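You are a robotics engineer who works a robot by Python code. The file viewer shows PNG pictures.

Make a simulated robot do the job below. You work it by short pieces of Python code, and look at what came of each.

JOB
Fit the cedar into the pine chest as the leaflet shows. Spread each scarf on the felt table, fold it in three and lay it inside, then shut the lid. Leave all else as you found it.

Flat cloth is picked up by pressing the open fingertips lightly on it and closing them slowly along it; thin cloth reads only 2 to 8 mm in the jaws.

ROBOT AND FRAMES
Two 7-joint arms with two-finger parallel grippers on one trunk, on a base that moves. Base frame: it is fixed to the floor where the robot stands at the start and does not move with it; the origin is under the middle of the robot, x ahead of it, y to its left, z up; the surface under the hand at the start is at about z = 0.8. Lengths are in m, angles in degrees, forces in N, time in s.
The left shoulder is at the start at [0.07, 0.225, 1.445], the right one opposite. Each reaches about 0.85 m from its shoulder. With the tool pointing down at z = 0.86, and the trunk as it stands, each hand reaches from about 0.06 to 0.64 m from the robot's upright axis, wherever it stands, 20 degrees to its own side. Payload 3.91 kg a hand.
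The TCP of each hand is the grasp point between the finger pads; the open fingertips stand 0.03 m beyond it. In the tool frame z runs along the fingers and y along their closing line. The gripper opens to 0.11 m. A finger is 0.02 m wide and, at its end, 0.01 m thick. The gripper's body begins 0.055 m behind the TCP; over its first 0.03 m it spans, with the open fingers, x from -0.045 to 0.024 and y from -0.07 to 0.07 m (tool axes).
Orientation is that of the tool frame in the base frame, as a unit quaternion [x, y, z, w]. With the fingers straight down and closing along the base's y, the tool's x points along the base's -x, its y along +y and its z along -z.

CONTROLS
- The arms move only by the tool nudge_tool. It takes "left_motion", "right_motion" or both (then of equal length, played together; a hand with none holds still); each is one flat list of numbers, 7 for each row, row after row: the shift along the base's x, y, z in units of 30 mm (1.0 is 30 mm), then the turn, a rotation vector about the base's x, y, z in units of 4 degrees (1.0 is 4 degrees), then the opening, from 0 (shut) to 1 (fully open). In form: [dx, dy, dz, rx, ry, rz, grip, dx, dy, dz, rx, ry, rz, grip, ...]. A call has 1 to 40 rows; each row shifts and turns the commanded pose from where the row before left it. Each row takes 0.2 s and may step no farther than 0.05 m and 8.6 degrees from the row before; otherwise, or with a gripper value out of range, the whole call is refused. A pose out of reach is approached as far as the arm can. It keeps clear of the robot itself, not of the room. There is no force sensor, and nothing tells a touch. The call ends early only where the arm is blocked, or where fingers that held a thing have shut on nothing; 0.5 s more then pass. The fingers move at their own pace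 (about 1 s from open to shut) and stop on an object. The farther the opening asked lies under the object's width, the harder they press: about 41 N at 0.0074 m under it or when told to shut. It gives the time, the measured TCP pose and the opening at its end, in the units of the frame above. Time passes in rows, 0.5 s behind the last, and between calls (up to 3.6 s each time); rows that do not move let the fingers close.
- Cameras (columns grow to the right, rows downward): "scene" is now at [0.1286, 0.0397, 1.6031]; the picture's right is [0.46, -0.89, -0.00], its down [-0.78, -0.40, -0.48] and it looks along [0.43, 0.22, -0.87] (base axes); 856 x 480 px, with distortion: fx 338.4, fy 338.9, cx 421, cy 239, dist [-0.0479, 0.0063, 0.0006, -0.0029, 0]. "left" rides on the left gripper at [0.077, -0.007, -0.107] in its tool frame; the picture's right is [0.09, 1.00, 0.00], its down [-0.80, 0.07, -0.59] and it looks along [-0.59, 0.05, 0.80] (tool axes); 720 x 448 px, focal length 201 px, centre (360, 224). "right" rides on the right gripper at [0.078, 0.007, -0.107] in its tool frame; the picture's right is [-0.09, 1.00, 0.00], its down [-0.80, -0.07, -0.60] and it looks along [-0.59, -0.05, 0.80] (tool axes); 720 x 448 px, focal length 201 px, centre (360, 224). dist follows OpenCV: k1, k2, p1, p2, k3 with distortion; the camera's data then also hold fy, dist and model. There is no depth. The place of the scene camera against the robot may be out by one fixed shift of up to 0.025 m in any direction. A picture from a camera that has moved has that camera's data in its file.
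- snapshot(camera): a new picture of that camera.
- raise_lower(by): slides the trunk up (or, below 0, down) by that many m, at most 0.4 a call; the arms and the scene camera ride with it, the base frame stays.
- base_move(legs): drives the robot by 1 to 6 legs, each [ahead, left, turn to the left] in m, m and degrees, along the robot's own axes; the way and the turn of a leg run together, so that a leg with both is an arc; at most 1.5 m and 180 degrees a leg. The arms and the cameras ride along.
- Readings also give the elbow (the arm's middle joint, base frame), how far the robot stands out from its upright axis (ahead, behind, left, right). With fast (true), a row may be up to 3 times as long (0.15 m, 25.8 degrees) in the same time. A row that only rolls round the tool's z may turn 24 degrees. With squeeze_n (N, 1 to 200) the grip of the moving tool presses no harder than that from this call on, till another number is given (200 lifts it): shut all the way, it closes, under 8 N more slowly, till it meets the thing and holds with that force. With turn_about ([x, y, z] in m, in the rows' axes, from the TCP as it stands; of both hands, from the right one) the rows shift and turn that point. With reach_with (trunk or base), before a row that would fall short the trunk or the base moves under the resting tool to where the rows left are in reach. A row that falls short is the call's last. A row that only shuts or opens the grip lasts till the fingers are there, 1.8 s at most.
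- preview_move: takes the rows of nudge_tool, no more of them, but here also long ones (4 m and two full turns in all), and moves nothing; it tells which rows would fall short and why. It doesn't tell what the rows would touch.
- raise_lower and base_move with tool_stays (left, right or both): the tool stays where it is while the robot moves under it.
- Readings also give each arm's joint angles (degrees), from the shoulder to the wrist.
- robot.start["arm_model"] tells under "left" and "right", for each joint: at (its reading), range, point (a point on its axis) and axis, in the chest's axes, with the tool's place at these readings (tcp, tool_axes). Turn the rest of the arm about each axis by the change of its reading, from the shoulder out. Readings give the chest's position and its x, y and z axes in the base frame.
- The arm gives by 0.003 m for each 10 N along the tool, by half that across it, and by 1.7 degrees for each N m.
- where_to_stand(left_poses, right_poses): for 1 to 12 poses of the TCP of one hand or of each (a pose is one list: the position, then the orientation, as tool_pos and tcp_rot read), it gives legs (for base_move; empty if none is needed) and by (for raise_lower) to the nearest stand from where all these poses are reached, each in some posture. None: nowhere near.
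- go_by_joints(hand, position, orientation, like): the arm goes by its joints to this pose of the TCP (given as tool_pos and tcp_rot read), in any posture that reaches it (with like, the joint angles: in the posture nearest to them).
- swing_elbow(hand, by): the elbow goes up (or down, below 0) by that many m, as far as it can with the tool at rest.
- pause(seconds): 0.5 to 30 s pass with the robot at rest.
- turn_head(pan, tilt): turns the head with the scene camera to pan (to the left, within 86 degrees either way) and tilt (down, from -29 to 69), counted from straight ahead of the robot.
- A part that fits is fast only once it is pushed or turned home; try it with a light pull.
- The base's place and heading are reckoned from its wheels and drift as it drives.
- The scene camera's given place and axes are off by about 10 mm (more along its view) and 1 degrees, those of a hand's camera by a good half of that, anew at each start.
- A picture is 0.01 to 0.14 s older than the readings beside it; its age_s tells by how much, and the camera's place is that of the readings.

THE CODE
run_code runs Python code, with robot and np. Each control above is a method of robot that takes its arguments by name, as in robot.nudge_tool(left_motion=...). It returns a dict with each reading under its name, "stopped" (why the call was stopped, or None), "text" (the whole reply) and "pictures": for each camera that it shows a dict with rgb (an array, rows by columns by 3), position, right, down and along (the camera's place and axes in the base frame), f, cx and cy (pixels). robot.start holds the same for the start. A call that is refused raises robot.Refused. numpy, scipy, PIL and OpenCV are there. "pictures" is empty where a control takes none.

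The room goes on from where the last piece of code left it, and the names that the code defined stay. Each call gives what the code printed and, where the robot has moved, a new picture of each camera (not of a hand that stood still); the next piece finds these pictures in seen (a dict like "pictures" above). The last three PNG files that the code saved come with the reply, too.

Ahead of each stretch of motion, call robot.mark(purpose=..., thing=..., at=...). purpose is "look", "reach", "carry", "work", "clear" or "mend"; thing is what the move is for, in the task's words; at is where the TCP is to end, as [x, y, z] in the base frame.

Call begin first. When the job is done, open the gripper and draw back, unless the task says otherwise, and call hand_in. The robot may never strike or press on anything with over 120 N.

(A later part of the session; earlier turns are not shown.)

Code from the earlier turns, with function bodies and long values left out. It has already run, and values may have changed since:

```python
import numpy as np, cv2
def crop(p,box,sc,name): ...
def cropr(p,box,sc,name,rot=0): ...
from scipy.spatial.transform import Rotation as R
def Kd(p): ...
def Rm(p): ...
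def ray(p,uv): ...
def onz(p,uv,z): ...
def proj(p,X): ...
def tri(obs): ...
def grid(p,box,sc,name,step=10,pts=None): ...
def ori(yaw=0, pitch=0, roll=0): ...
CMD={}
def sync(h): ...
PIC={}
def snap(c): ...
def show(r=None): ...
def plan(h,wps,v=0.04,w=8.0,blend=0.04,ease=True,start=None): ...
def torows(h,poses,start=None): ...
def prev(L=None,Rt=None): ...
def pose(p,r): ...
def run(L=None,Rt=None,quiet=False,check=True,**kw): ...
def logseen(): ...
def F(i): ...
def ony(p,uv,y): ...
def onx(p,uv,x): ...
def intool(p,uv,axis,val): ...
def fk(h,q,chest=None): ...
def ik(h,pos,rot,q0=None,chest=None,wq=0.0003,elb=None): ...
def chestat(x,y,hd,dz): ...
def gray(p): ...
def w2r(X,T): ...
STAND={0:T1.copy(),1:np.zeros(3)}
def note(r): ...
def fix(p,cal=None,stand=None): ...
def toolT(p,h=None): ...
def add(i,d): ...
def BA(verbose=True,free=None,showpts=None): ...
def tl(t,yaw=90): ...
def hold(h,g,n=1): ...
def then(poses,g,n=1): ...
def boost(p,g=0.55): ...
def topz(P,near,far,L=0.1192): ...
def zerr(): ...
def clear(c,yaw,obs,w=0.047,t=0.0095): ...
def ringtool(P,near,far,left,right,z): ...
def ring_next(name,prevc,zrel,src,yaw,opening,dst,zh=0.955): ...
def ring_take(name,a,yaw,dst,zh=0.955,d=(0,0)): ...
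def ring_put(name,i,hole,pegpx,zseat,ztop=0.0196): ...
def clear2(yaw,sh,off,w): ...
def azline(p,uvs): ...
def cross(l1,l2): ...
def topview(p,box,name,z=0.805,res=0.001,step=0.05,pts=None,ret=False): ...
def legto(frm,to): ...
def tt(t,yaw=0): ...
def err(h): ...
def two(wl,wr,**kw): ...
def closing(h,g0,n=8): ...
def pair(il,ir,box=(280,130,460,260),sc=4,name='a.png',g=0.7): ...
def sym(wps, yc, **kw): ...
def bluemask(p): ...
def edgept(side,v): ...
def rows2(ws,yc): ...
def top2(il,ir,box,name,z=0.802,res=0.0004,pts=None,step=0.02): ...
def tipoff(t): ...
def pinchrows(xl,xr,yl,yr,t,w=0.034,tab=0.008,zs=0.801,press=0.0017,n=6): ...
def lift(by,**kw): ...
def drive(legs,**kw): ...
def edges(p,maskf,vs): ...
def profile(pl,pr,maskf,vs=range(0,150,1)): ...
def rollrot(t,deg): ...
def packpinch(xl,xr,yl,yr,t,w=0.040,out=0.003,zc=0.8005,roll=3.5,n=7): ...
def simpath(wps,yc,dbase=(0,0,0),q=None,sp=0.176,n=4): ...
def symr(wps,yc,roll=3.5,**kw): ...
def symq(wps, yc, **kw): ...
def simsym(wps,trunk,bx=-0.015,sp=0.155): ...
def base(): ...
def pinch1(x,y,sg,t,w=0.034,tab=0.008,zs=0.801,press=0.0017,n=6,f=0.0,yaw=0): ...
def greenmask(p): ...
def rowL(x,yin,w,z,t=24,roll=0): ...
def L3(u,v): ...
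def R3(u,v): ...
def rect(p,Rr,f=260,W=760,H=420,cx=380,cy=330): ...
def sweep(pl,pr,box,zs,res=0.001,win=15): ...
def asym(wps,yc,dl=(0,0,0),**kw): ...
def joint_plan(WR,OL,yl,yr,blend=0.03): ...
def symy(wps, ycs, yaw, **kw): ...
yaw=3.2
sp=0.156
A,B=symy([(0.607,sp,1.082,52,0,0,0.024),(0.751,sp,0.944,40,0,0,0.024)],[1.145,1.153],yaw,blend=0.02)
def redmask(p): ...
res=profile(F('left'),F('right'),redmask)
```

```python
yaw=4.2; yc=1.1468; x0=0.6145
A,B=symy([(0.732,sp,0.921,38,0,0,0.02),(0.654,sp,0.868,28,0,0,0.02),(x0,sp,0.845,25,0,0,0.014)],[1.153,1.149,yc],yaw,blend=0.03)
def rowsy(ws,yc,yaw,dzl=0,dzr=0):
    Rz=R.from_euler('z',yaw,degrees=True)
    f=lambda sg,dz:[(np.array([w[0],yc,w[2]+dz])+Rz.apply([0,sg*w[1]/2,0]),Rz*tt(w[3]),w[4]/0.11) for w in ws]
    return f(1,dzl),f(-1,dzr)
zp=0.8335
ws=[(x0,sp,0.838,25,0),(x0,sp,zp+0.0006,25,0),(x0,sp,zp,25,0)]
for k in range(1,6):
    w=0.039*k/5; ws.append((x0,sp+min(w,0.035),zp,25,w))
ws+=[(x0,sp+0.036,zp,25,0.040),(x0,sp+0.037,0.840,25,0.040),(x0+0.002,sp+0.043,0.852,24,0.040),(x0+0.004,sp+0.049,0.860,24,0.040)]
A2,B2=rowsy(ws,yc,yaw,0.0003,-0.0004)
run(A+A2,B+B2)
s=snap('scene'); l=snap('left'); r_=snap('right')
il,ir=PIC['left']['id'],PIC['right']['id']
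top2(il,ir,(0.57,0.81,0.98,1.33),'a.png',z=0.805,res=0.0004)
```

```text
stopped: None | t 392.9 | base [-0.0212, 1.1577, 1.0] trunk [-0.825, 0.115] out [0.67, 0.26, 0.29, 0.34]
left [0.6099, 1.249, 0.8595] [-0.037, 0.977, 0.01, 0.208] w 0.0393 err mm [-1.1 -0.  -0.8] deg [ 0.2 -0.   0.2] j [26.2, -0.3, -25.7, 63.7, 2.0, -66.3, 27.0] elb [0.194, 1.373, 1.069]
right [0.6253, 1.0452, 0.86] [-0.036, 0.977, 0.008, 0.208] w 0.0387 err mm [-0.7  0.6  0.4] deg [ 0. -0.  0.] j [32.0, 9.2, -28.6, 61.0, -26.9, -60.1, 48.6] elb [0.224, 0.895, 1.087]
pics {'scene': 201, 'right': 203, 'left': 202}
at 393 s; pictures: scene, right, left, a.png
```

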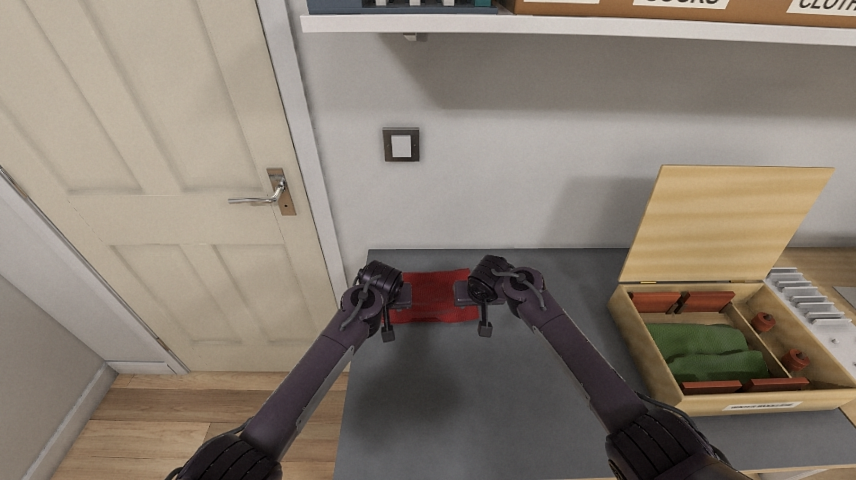

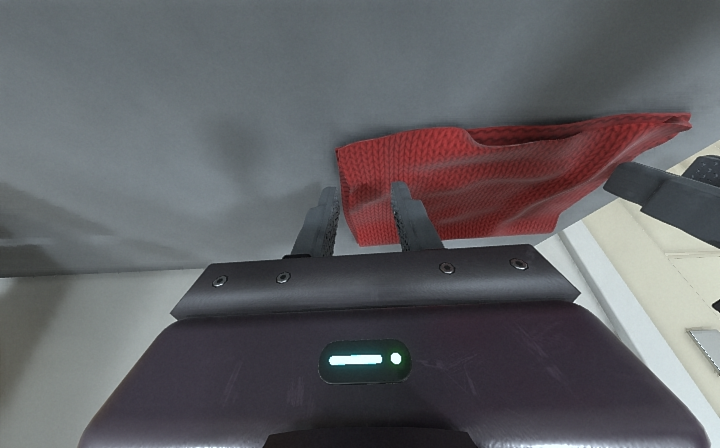

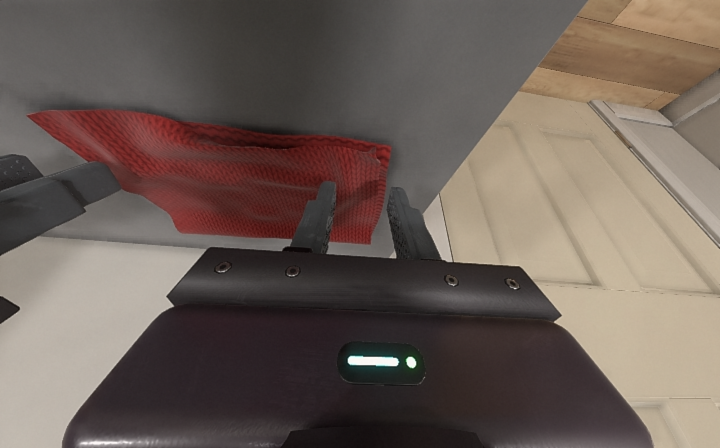

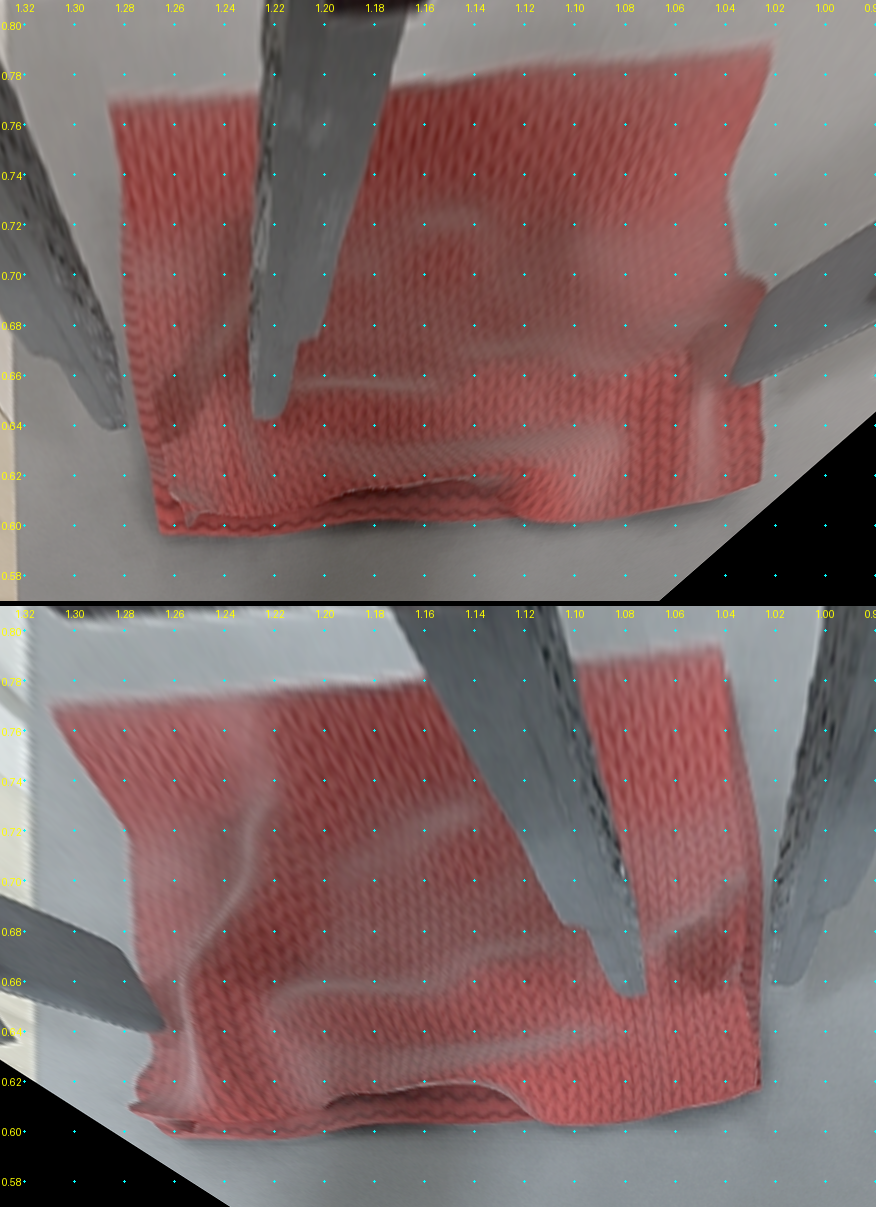

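```python
Rz=R.from_euler('z',yaw,degrees=True)
pL=np.array([0.6165,1.268,0]); pR=np.array([0.635,1.025-0.0006,0])
(dl,cl),(dr,cr)=packpinch(0,0,0,0,22,zc=0.7998,roll=2.5)
tr=lambda X,p:[(p+Rz.apply(a),Rz*b,g) for a,b,g in X]
dl[0]=(dl[0][0],rollrot(23,-1.2),dl[0][2]); dr[0]=(dr[0][0],rollrot(23,1.2),dr[0][2])
Lr=tr(dl+cl[:-1],pL); Rr=tr(dr+cr[:-1],pR)
print(np.round(Lr[3][0],4),np.round(Rr[3][0],4),np.round(Lr[-1][0],4),np.round(Rr[-1][0],4))
robot.mark(purpose='reach',thing='folded red scarf',at=[float(v) for v in Lr[-1][0]])
run(Lr,Rr)
l=snap('left'); r_=snap('right')
grid(boost(F('left'),0.7),(300,140,440,260),7,'b.png',10)
grid(boost(F('right'),0.7),(285,140,425,260),7,'c.png',10)
```

```text
[0.6157 1.2523 0.8314] [0.6319 1.0398 0.8314] [0.617  1.2348 0.8324] [0.6306 1.0573 0.8324]
stopped: None | t 400.8 | base [-0.0212, 1.1577, 1.0] trunk [-0.825, 0.115] out [0.67, 0.26, 0.28, 0.32]
left [0.6168, 1.2364, 0.8337] [-0.043, 0.98, -0.013, 0.195] w 0.008 err mm [-0.2  1.6  1.3] deg [ 0.1 -0.4  0.4] j [29.0, -3.7, -22.8, 54.2, 0.6, -61.1, 26.8] elb [0.206, 1.355, 1.078]
right [0.6298, 1.0573, 0.8341] [-0.032, 0.981, 0.027, 0.19] w 0.0053 err mm [-0.8  0.   1.7] deg [-0.2 -0.  -0. ] j [34.9, 5.8, -28.3, 51.2, -25.5, -55.6, 46.4] elb [0.237, 0.912, 1.095]
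pics {'scene': 204, 'right': 206, 'left': 205}
at 401 s; pictures: scene, right, left, b.png, c.png
```

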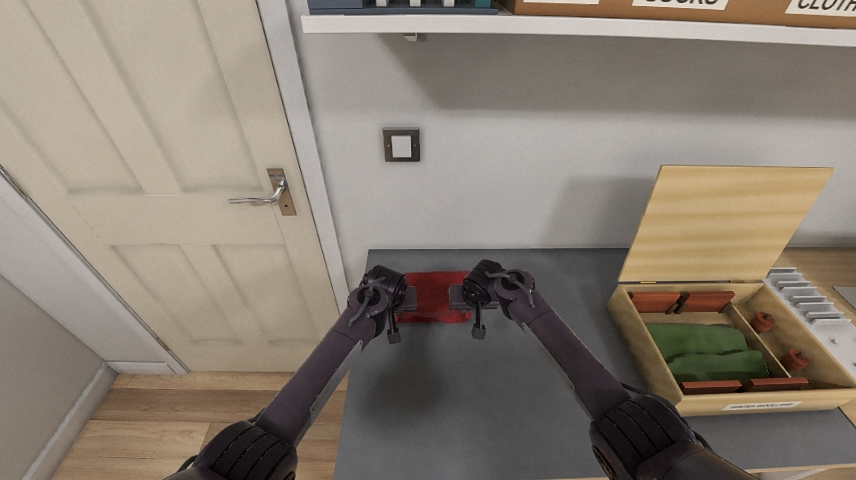

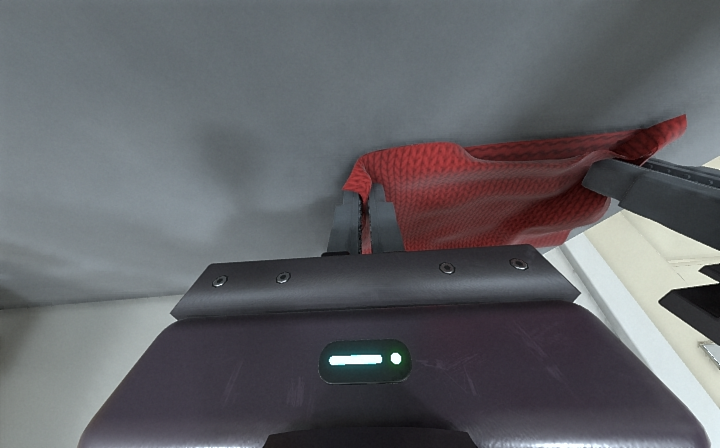

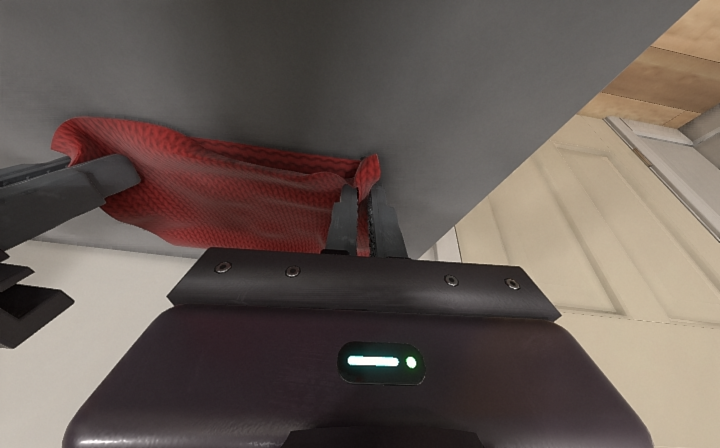

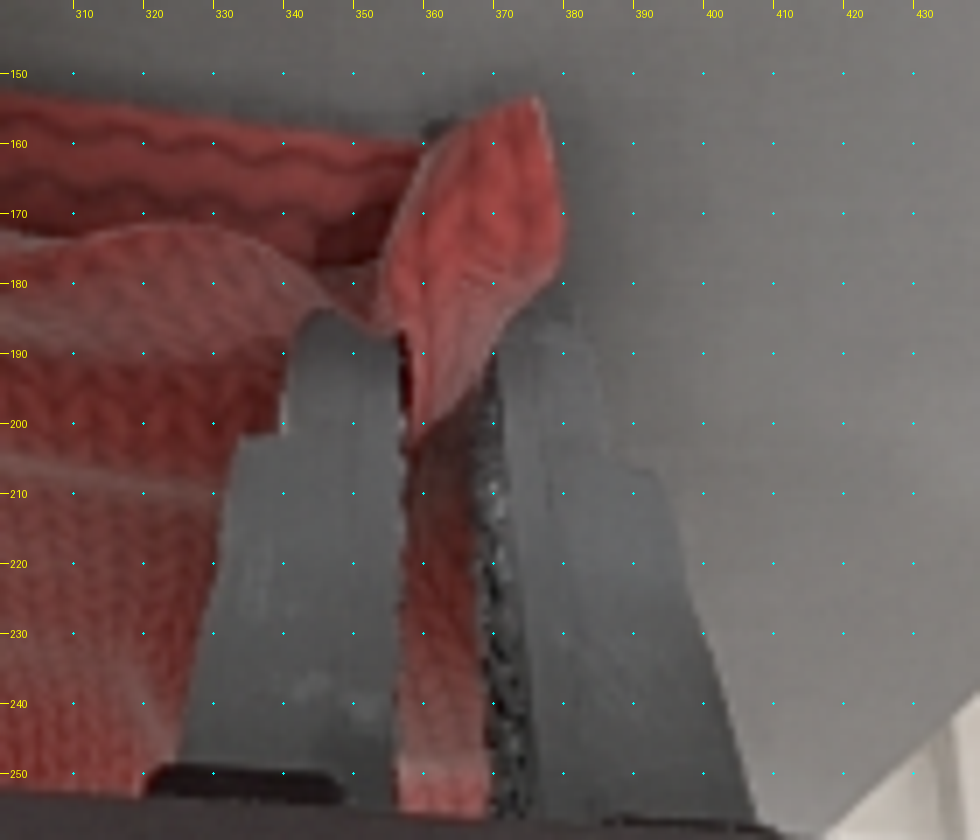

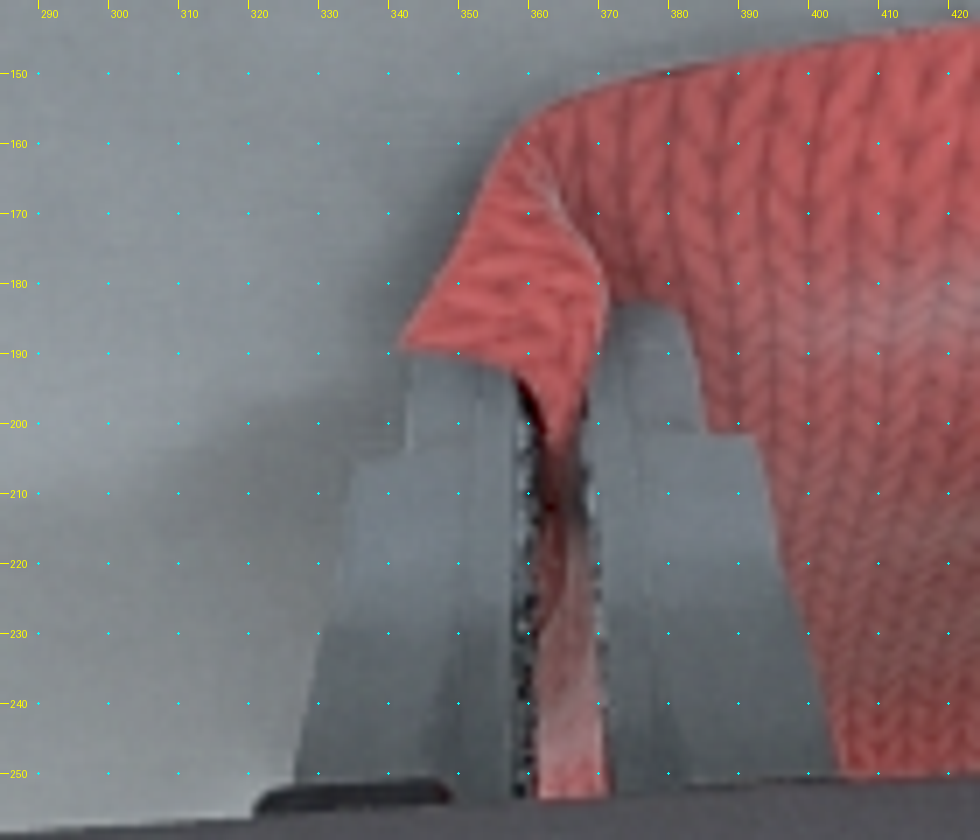

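```python
sp=0.179
def yawed(w,y,yaw):
    Rz=R.from_euler('z',yaw,degrees=True)
    return [(np.array([w[0],y,w[2]])+Rz.apply([0,sg*w[1]/2,0]),Rz*rollrot(w[3],-sg*w[4]),w[5],w[6]) for sg in(1,-1)]
W=[yawed((0.620,sp,0.885,27,2.5,0,0.017),1.147,4.0),yawed((0.575,sp,0.99,40,2.5,0,0.022),1.150,2.5),yawed((0.545,sp,1.105,53,2.0,0,0.024),1.153,1.0)]
A,B=two([w[0] for w in W],[w[1] for w in W],blend=0.04)
robot.mark(purpose='carry',thing='folded red scarf into the pine chest',at=[0.46,0.53+sp/2,0.86])
run(A,B)
```

```text
stopped: None | t 404.6 | base [-0.0212, 1.1577, 1.0] trunk [-0.825, 0.115] out [0.6, 0.26, 0.41, 0.43]
left [0.5426, 1.2433, 1.1042] [-0.014, 0.894, -0.014, 0.447] w 0.007 err mm [-0.8  0.8 -0.8] deg [-0.2 -0.1 -0.3] j [23.8, 24.1, -44.4, 116.4, 20.4, -77.5, 30.8] elb [0.169, 1.492, 1.08]
right [0.5452, 1.0643, 1.106] [0.001, 0.894, 0.021, 0.447] w 0.0053 err mm [-1.4  0.8  1. ] deg [ 0.2 -0.1 -0. ] j [23.7, 28.3, -36.4, 118.0, -13.6, -76.6, 59.8] elb [0.176, 0.8, 1.089]
pics {'scene': 204, 'right': 208, 'left': 207}
at 405 s; pictures: scene, right, left
```

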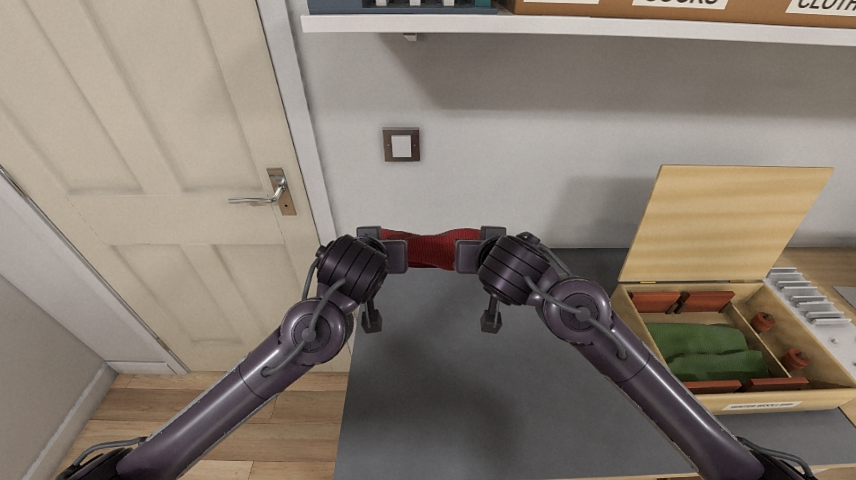

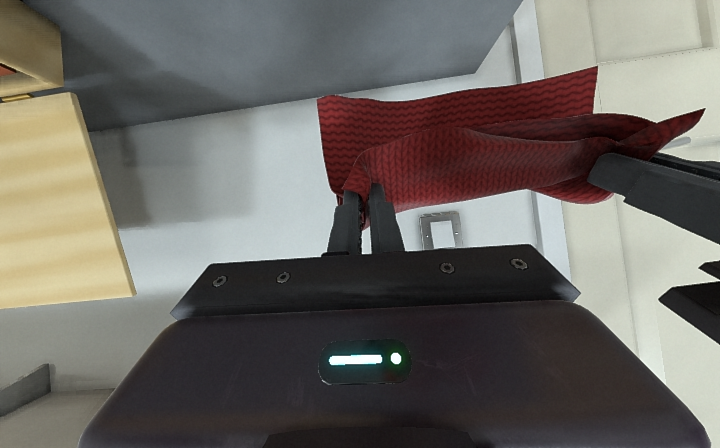

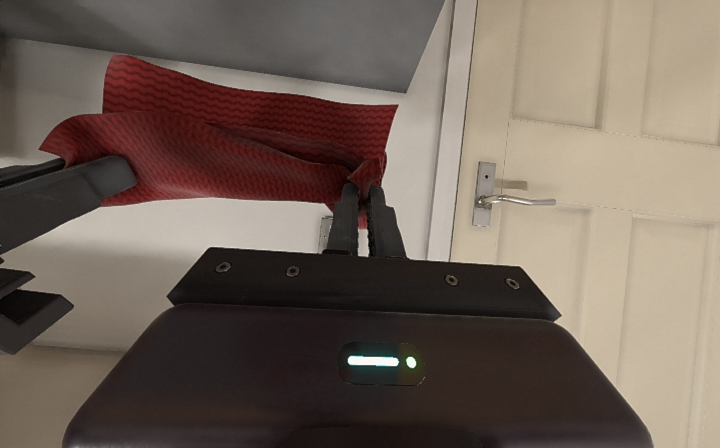

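```python
s=snap('scene'); l=snap('left'); r_=snap('right')
pl,pr=F('left'),F('right')
grid(boost(pl,0.6),(30,30,430,240),3.3,'a.png',10); grid(boost(pr,0.6),(300,40,720,240),3.2,'b.png',10)
print('left corner',tri([(pl,(398,105)),(pr,(598,67))]))
print('right corner',tri([(pl,(110,57)),(pr,(318,98))]))
```

```text
left corner (array([0.5887, 1.2674, 1.0007]), [0.0004884486593483389, 0.0004884486593482761])
right corner (array([0.5894, 1.035 , 0.9965]), [0.000422333255646838, 0.00042233325564678314])
at 406 s; pictures: a.png, b.png
```

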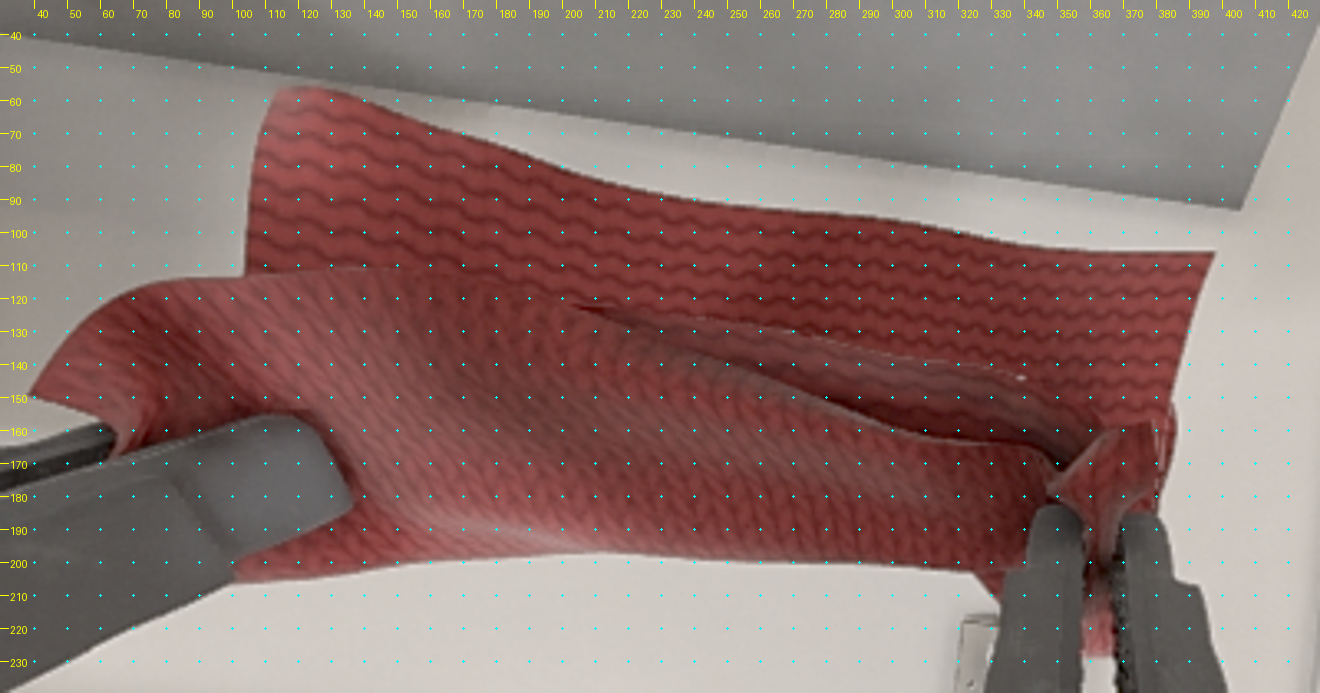

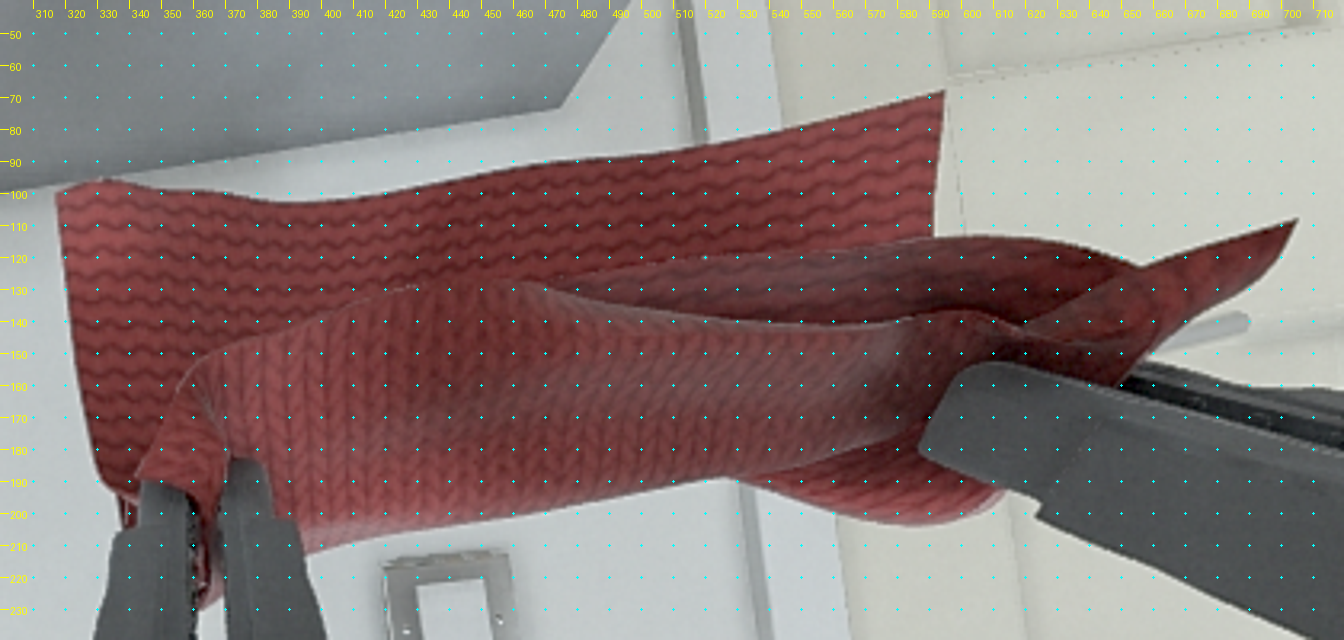

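```python
leg=legto(base(),(-0.020,0.535,1.0)); print(leg)
drive([leg]); STAND[9]=np.zeros(3); CUR=9
```

```text
[-0.009667796254308771, -0.6226261026616094, 0.0]
stopped: None | t 409.8 | base [-0.0167, 0.5431, 0.7] trunk [-0.825, 0.115] out [0.6, 0.26, 0.41, 0.43]
left [0.5434, 0.6305, 1.1036] [-0.015, 0.894, -0.014, 0.447] w 0.007 err mm [0. 0. 0.] deg [0. 0. 0.] j [23.8, 24.1, -44.5, 116.3, 20.4, -77.5, 30.8] elb [0.17, 0.878, 1.08]
right [0.5461, 0.4515, 1.1057] [0.0, 0.895, 0.021, 0.446] w 0.0053 err mm [0. 0. 0.] deg [0. 0. 0.] j [23.6, 28.2, -36.3, 117.9, -13.7, -76.6, 59.7] elb [0.177, 0.187, 1.089]
pics {'scene': 209, 'right': 211, 'left': 210}
at 410 s; pictures: scene, right, left
```

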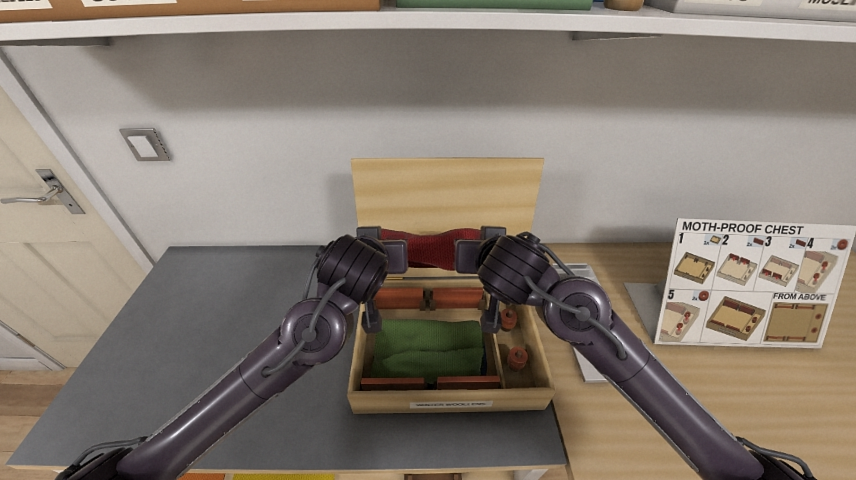

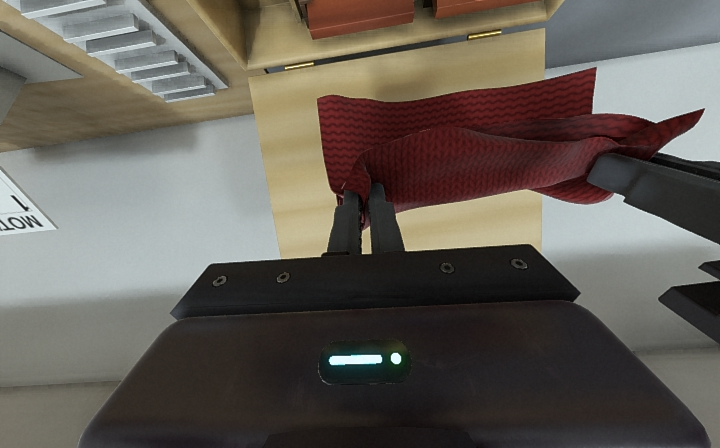

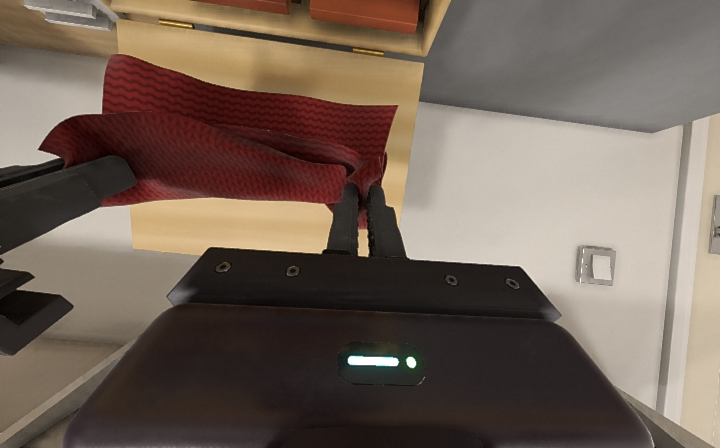

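```python
s=snap('scene'); l=snap('left'); r_=snap('right')
topview(boost(F('scene'),0.7),(0.35,0.68,0.26,0.72),'a.png',z=0.808,res=0.0005,step=0.02)
topview(boost(F('scene'),0.7),(0.35,0.68,0.26,0.72),'b.png',z=0.885,res=0.0005,step=0.02)
```

```text
at 411 s; pictures: a.png, b.png
```

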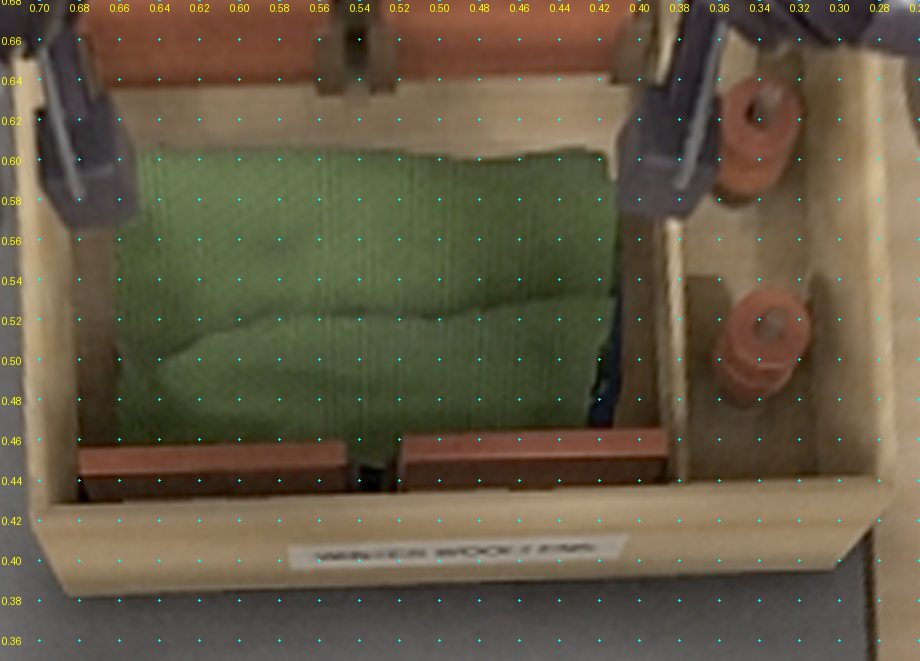

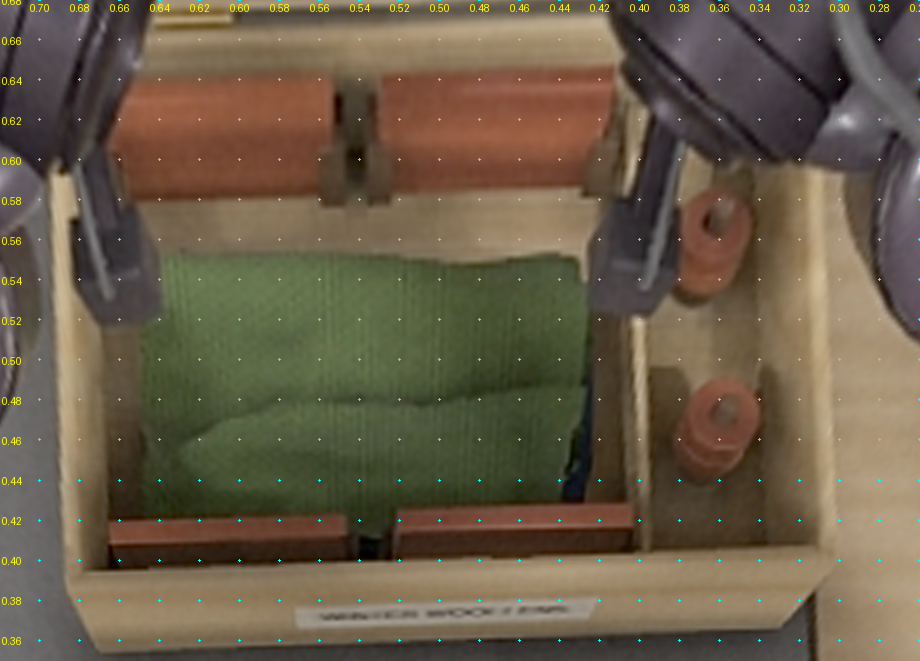

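```python
CMD['left'][2]=0;CMD['right'][2]=0
yaw=2.0; yc=0.538
A,B=symy([(0.553,sp,1.04,42,1.5,0,0.022),(0.570,sp,0.985,30,0.5,0,0.018)],[0.540,0.540],yaw,blend=0.02)
print(prev(A,B))
run(A,B)
```

```text
every row is in reach
stopped: None | t 413.4 | base [-0.0167, 0.543, 0.7] trunk [-0.825, 0.115] out [0.62, 0.26, 0.3, 0.32]
left [0.5663, 0.6274, 0.9846] [-0.02, 0.966, -0.002, 0.259] w 0.007 err mm [-0.6 -2.  -0.4] deg [-0.3 -0.   0.2] j [18.9, 4.8, -28.5, 94.5, 9.0, -82.2, 21.5] elb [0.159, 0.783, 1.052]
right [0.5733, 0.4485, 0.9847] [-0.017, 0.966, 0.01, 0.26] w 0.0055 err mm [ 0.2 -2.1 -0.3] deg [ 0.1 -0.1  0.2] j [19.9, 7.4, -20.2, 94.3, -26.9, -80.5, 47.0] elb [0.171, 0.286, 1.056]
pics {'scene': 212, 'right': 214, 'left': 213}
at 413 s; pictures: scene, right, left
```

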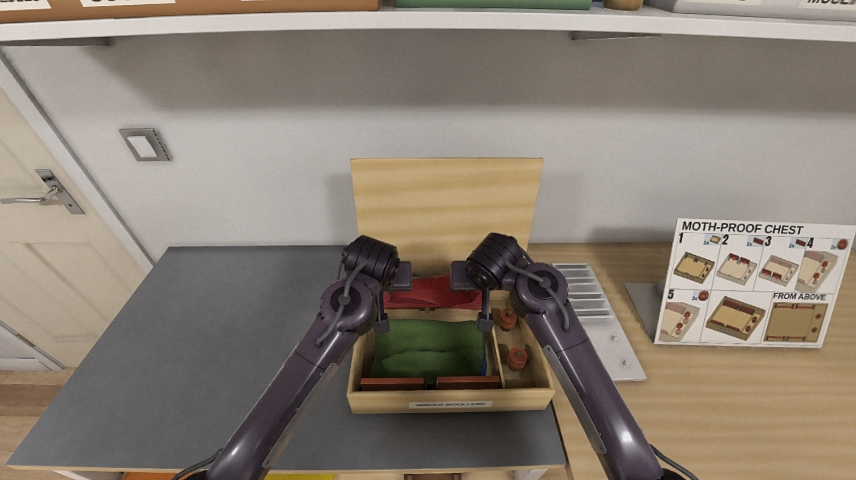

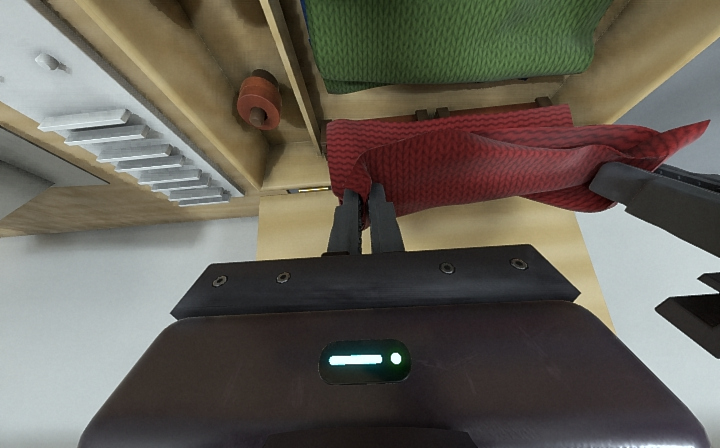

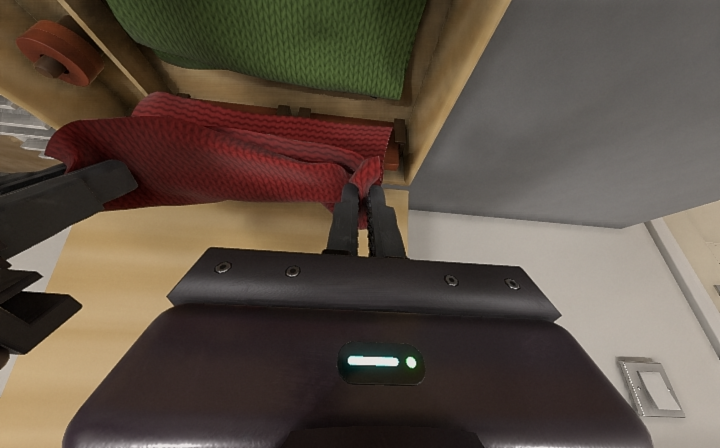

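```python
s=snap('scene'); l=snap('left'); r_=snap('right')
pl,pr=F('left'),F('right')
grid(boost(pl,0.6),(110,60,430,200),4.2,'a.png',10); grid(boost(pr,0.6),(300,60,620,200),4.2,'b.png',10)
print('left corner',tri([(pl,(393,127)),(pr,(569,105))]))
print('right corner',tri([(pl,(147,95)),(pr,(328,122))]))
print('green far left',tri([(pl,(401,100)),(pr,(583,73))]))
```

```text
left corner (array([0.6003, 0.6576, 0.862 ]), [0.0009508367053055433, 0.0009508367053054726])
right corner (array([0.6039, 0.418 , 0.8593]), [0.0007481295520101605, 0.0007481295520102634])
green far left (array([0.581 , 0.6606, 0.8461]), [0.0003716799578847434, 0.00037167995788489654])
at 414 s; pictures: a.png, b.png
```

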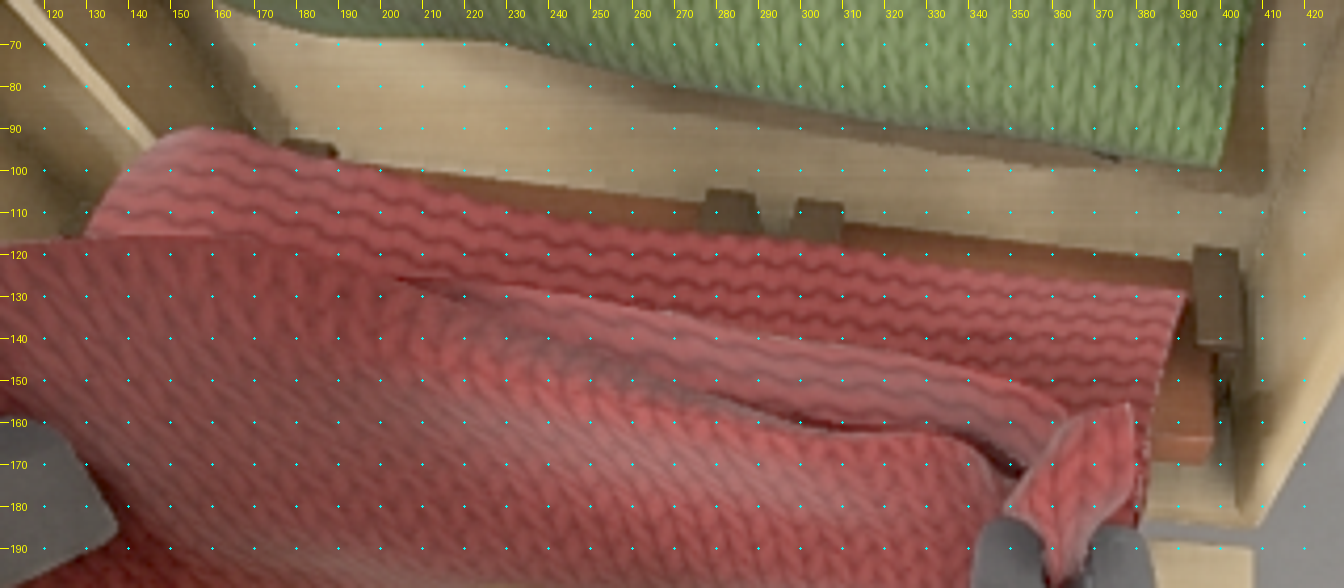

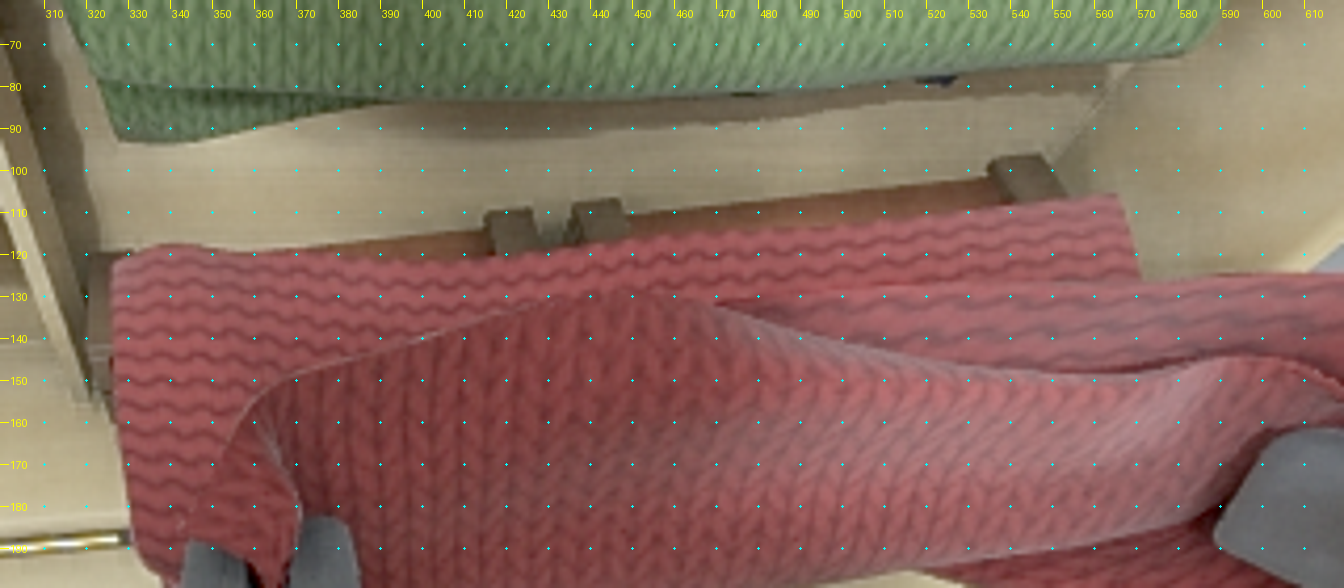

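```python
A,B=symy([(0.567,sp,0.946,26,0,0,0.016),(0.536,sp,0.915,21.5,0,0,0.016),(0.490,sp,0.882,17.5,0,0,0.016),(0.466,sp,0.860,15,0,0,0.012)],[0.540,0.5395,0.5385,0.538],yaw,blend=0.02)
print(len(A),prev(A,B))
run(A,B)
s=snap('scene')
topview(boost(F('scene'),0.7),(0.35,0.68,0.26,0.72),'a.png',z=0.835,res=0.0005,step=0.02)
```

```text
13 every row is in reach
stopped: None | t 416.6 | base [-0.0167, 0.543, 0.7] trunk [-0.825, 0.115] out [0.52, 0.26, 0.31, 0.32]
left [0.462, 0.626, 0.8606] [-0.019, 0.991, 0.002, 0.132] w 0.007 err mm [-0.9 -1.4  0.6] deg [-0.1 -0.2  0.2] j [4.5, 4.8, -28.8, 93.4, 8.9, -81.6, 21.6] elb [0.086, 0.782, 1.032]
right [0.4687, 0.447, 0.8606] [-0.017, 0.991, 0.002, 0.132] w 0.0055 err mm [-0.4 -1.6  0.6] deg [-0.  -0.2 -0. ] j [6.0, 8.1, -21.6, 93.2, -26.2, -80.4, 47.5] elb [0.102, 0.282, 1.035]
pics {'scene': 215, 'right': 217, 'left': 216}
at 417 s; pictures: scene, right, left, a.png
```

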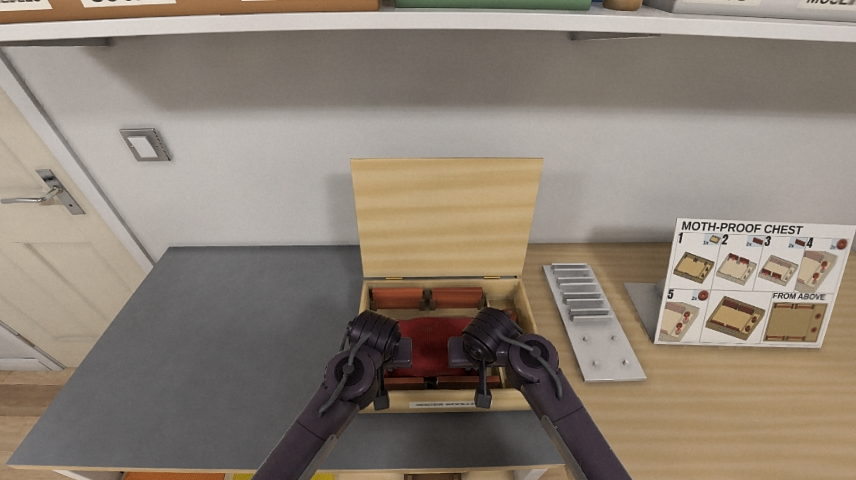

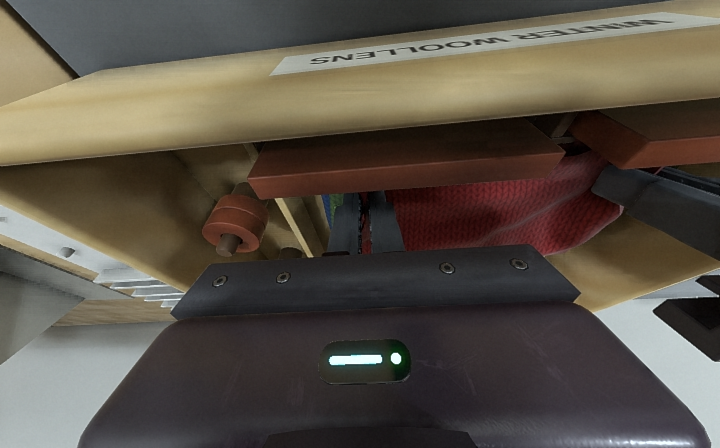

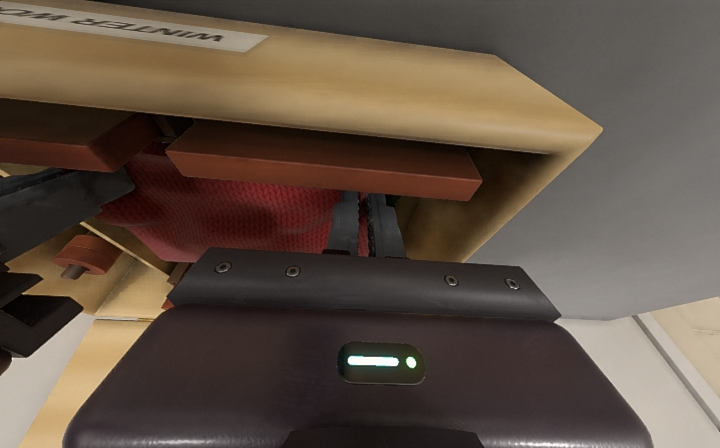

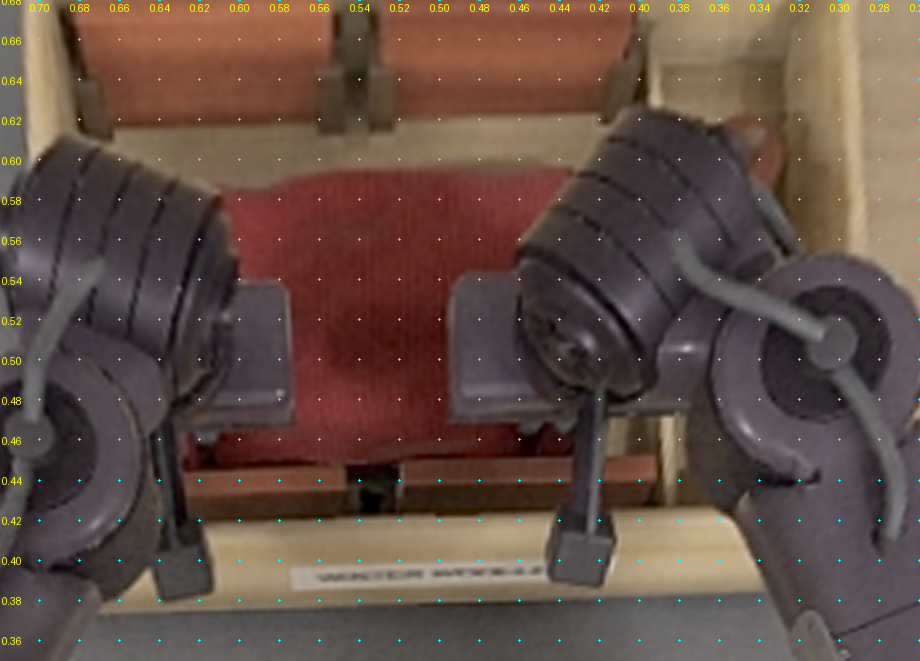

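```python
x0=0.461; zp=0.8535
ws=[(0.463,sp,0.857,15,0),(x0,sp,zp,15,0)]
for k in range(1,5):
    w=0.006+0.028*k/4; ws.append((x0,sp+w-0.006,zp,15,w))
s2=sp+0.028
ws+=[(x0,s2,zp,15,0.034),(x0,s2,0.861,15,0.034),(x0+0.001,s2,0.877,17,0.034),(x0+0.003,s2,0.90,20,0.034),(x0+0.006,s2+0.006,0.925,24,0.034),(x0+0.009,s2+0.025,0.947,28,0.034),(x0+0.011,0.26,0.962,31,0.034)]
A,B=rowsy(ws,yc+0.001,yaw)
robot.mark(purpose='clear',thing='red scarf in the chest',at=[x0+0.007,yc+0.13,0.962])
run(A,B)
s=snap('scene'); l=snap('left'); r_=snap('right')
il,ir=PIC['left']['id'],PIC['right']['id']
top2(il,ir,(0.41,0.65,0.37,0.70),'a.png',z=0.835,res=0.0004)
```

```text
stopped: None | t 420.1 | base [-0.0167, 0.543, 0.7] trunk [-0.825, 0.115] out [0.52, 0.26, 0.37, 0.38]
left [0.4677, 0.6677, 0.9626] [-0.016, 0.964, 0.004, 0.264] w 0.034 err mm [ 0.2 -1.2  0.6] deg [-0.1  0.4 -0.1] j [1.4, 16.8, -29.7, 114.4, 11.7, -81.0, 23.1] elb [0.068, 0.844, 1.04]
right [0.4767, 0.4072, 0.9621] [-0.018, 0.964, 0.003, 0.266] w 0.0345 err mm [ 0.2 -1.9  0.1] deg [-0.2  0.1  0.1] j [1.2, 17.1, -17.9, 113.9, -29.0, -78.6, 51.4] elb [0.078, 0.234, 1.042]
pics {'scene': 218, 'right': 217, 'left': 216}
at 420 s; pictures: scene, right, left, a.png
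```

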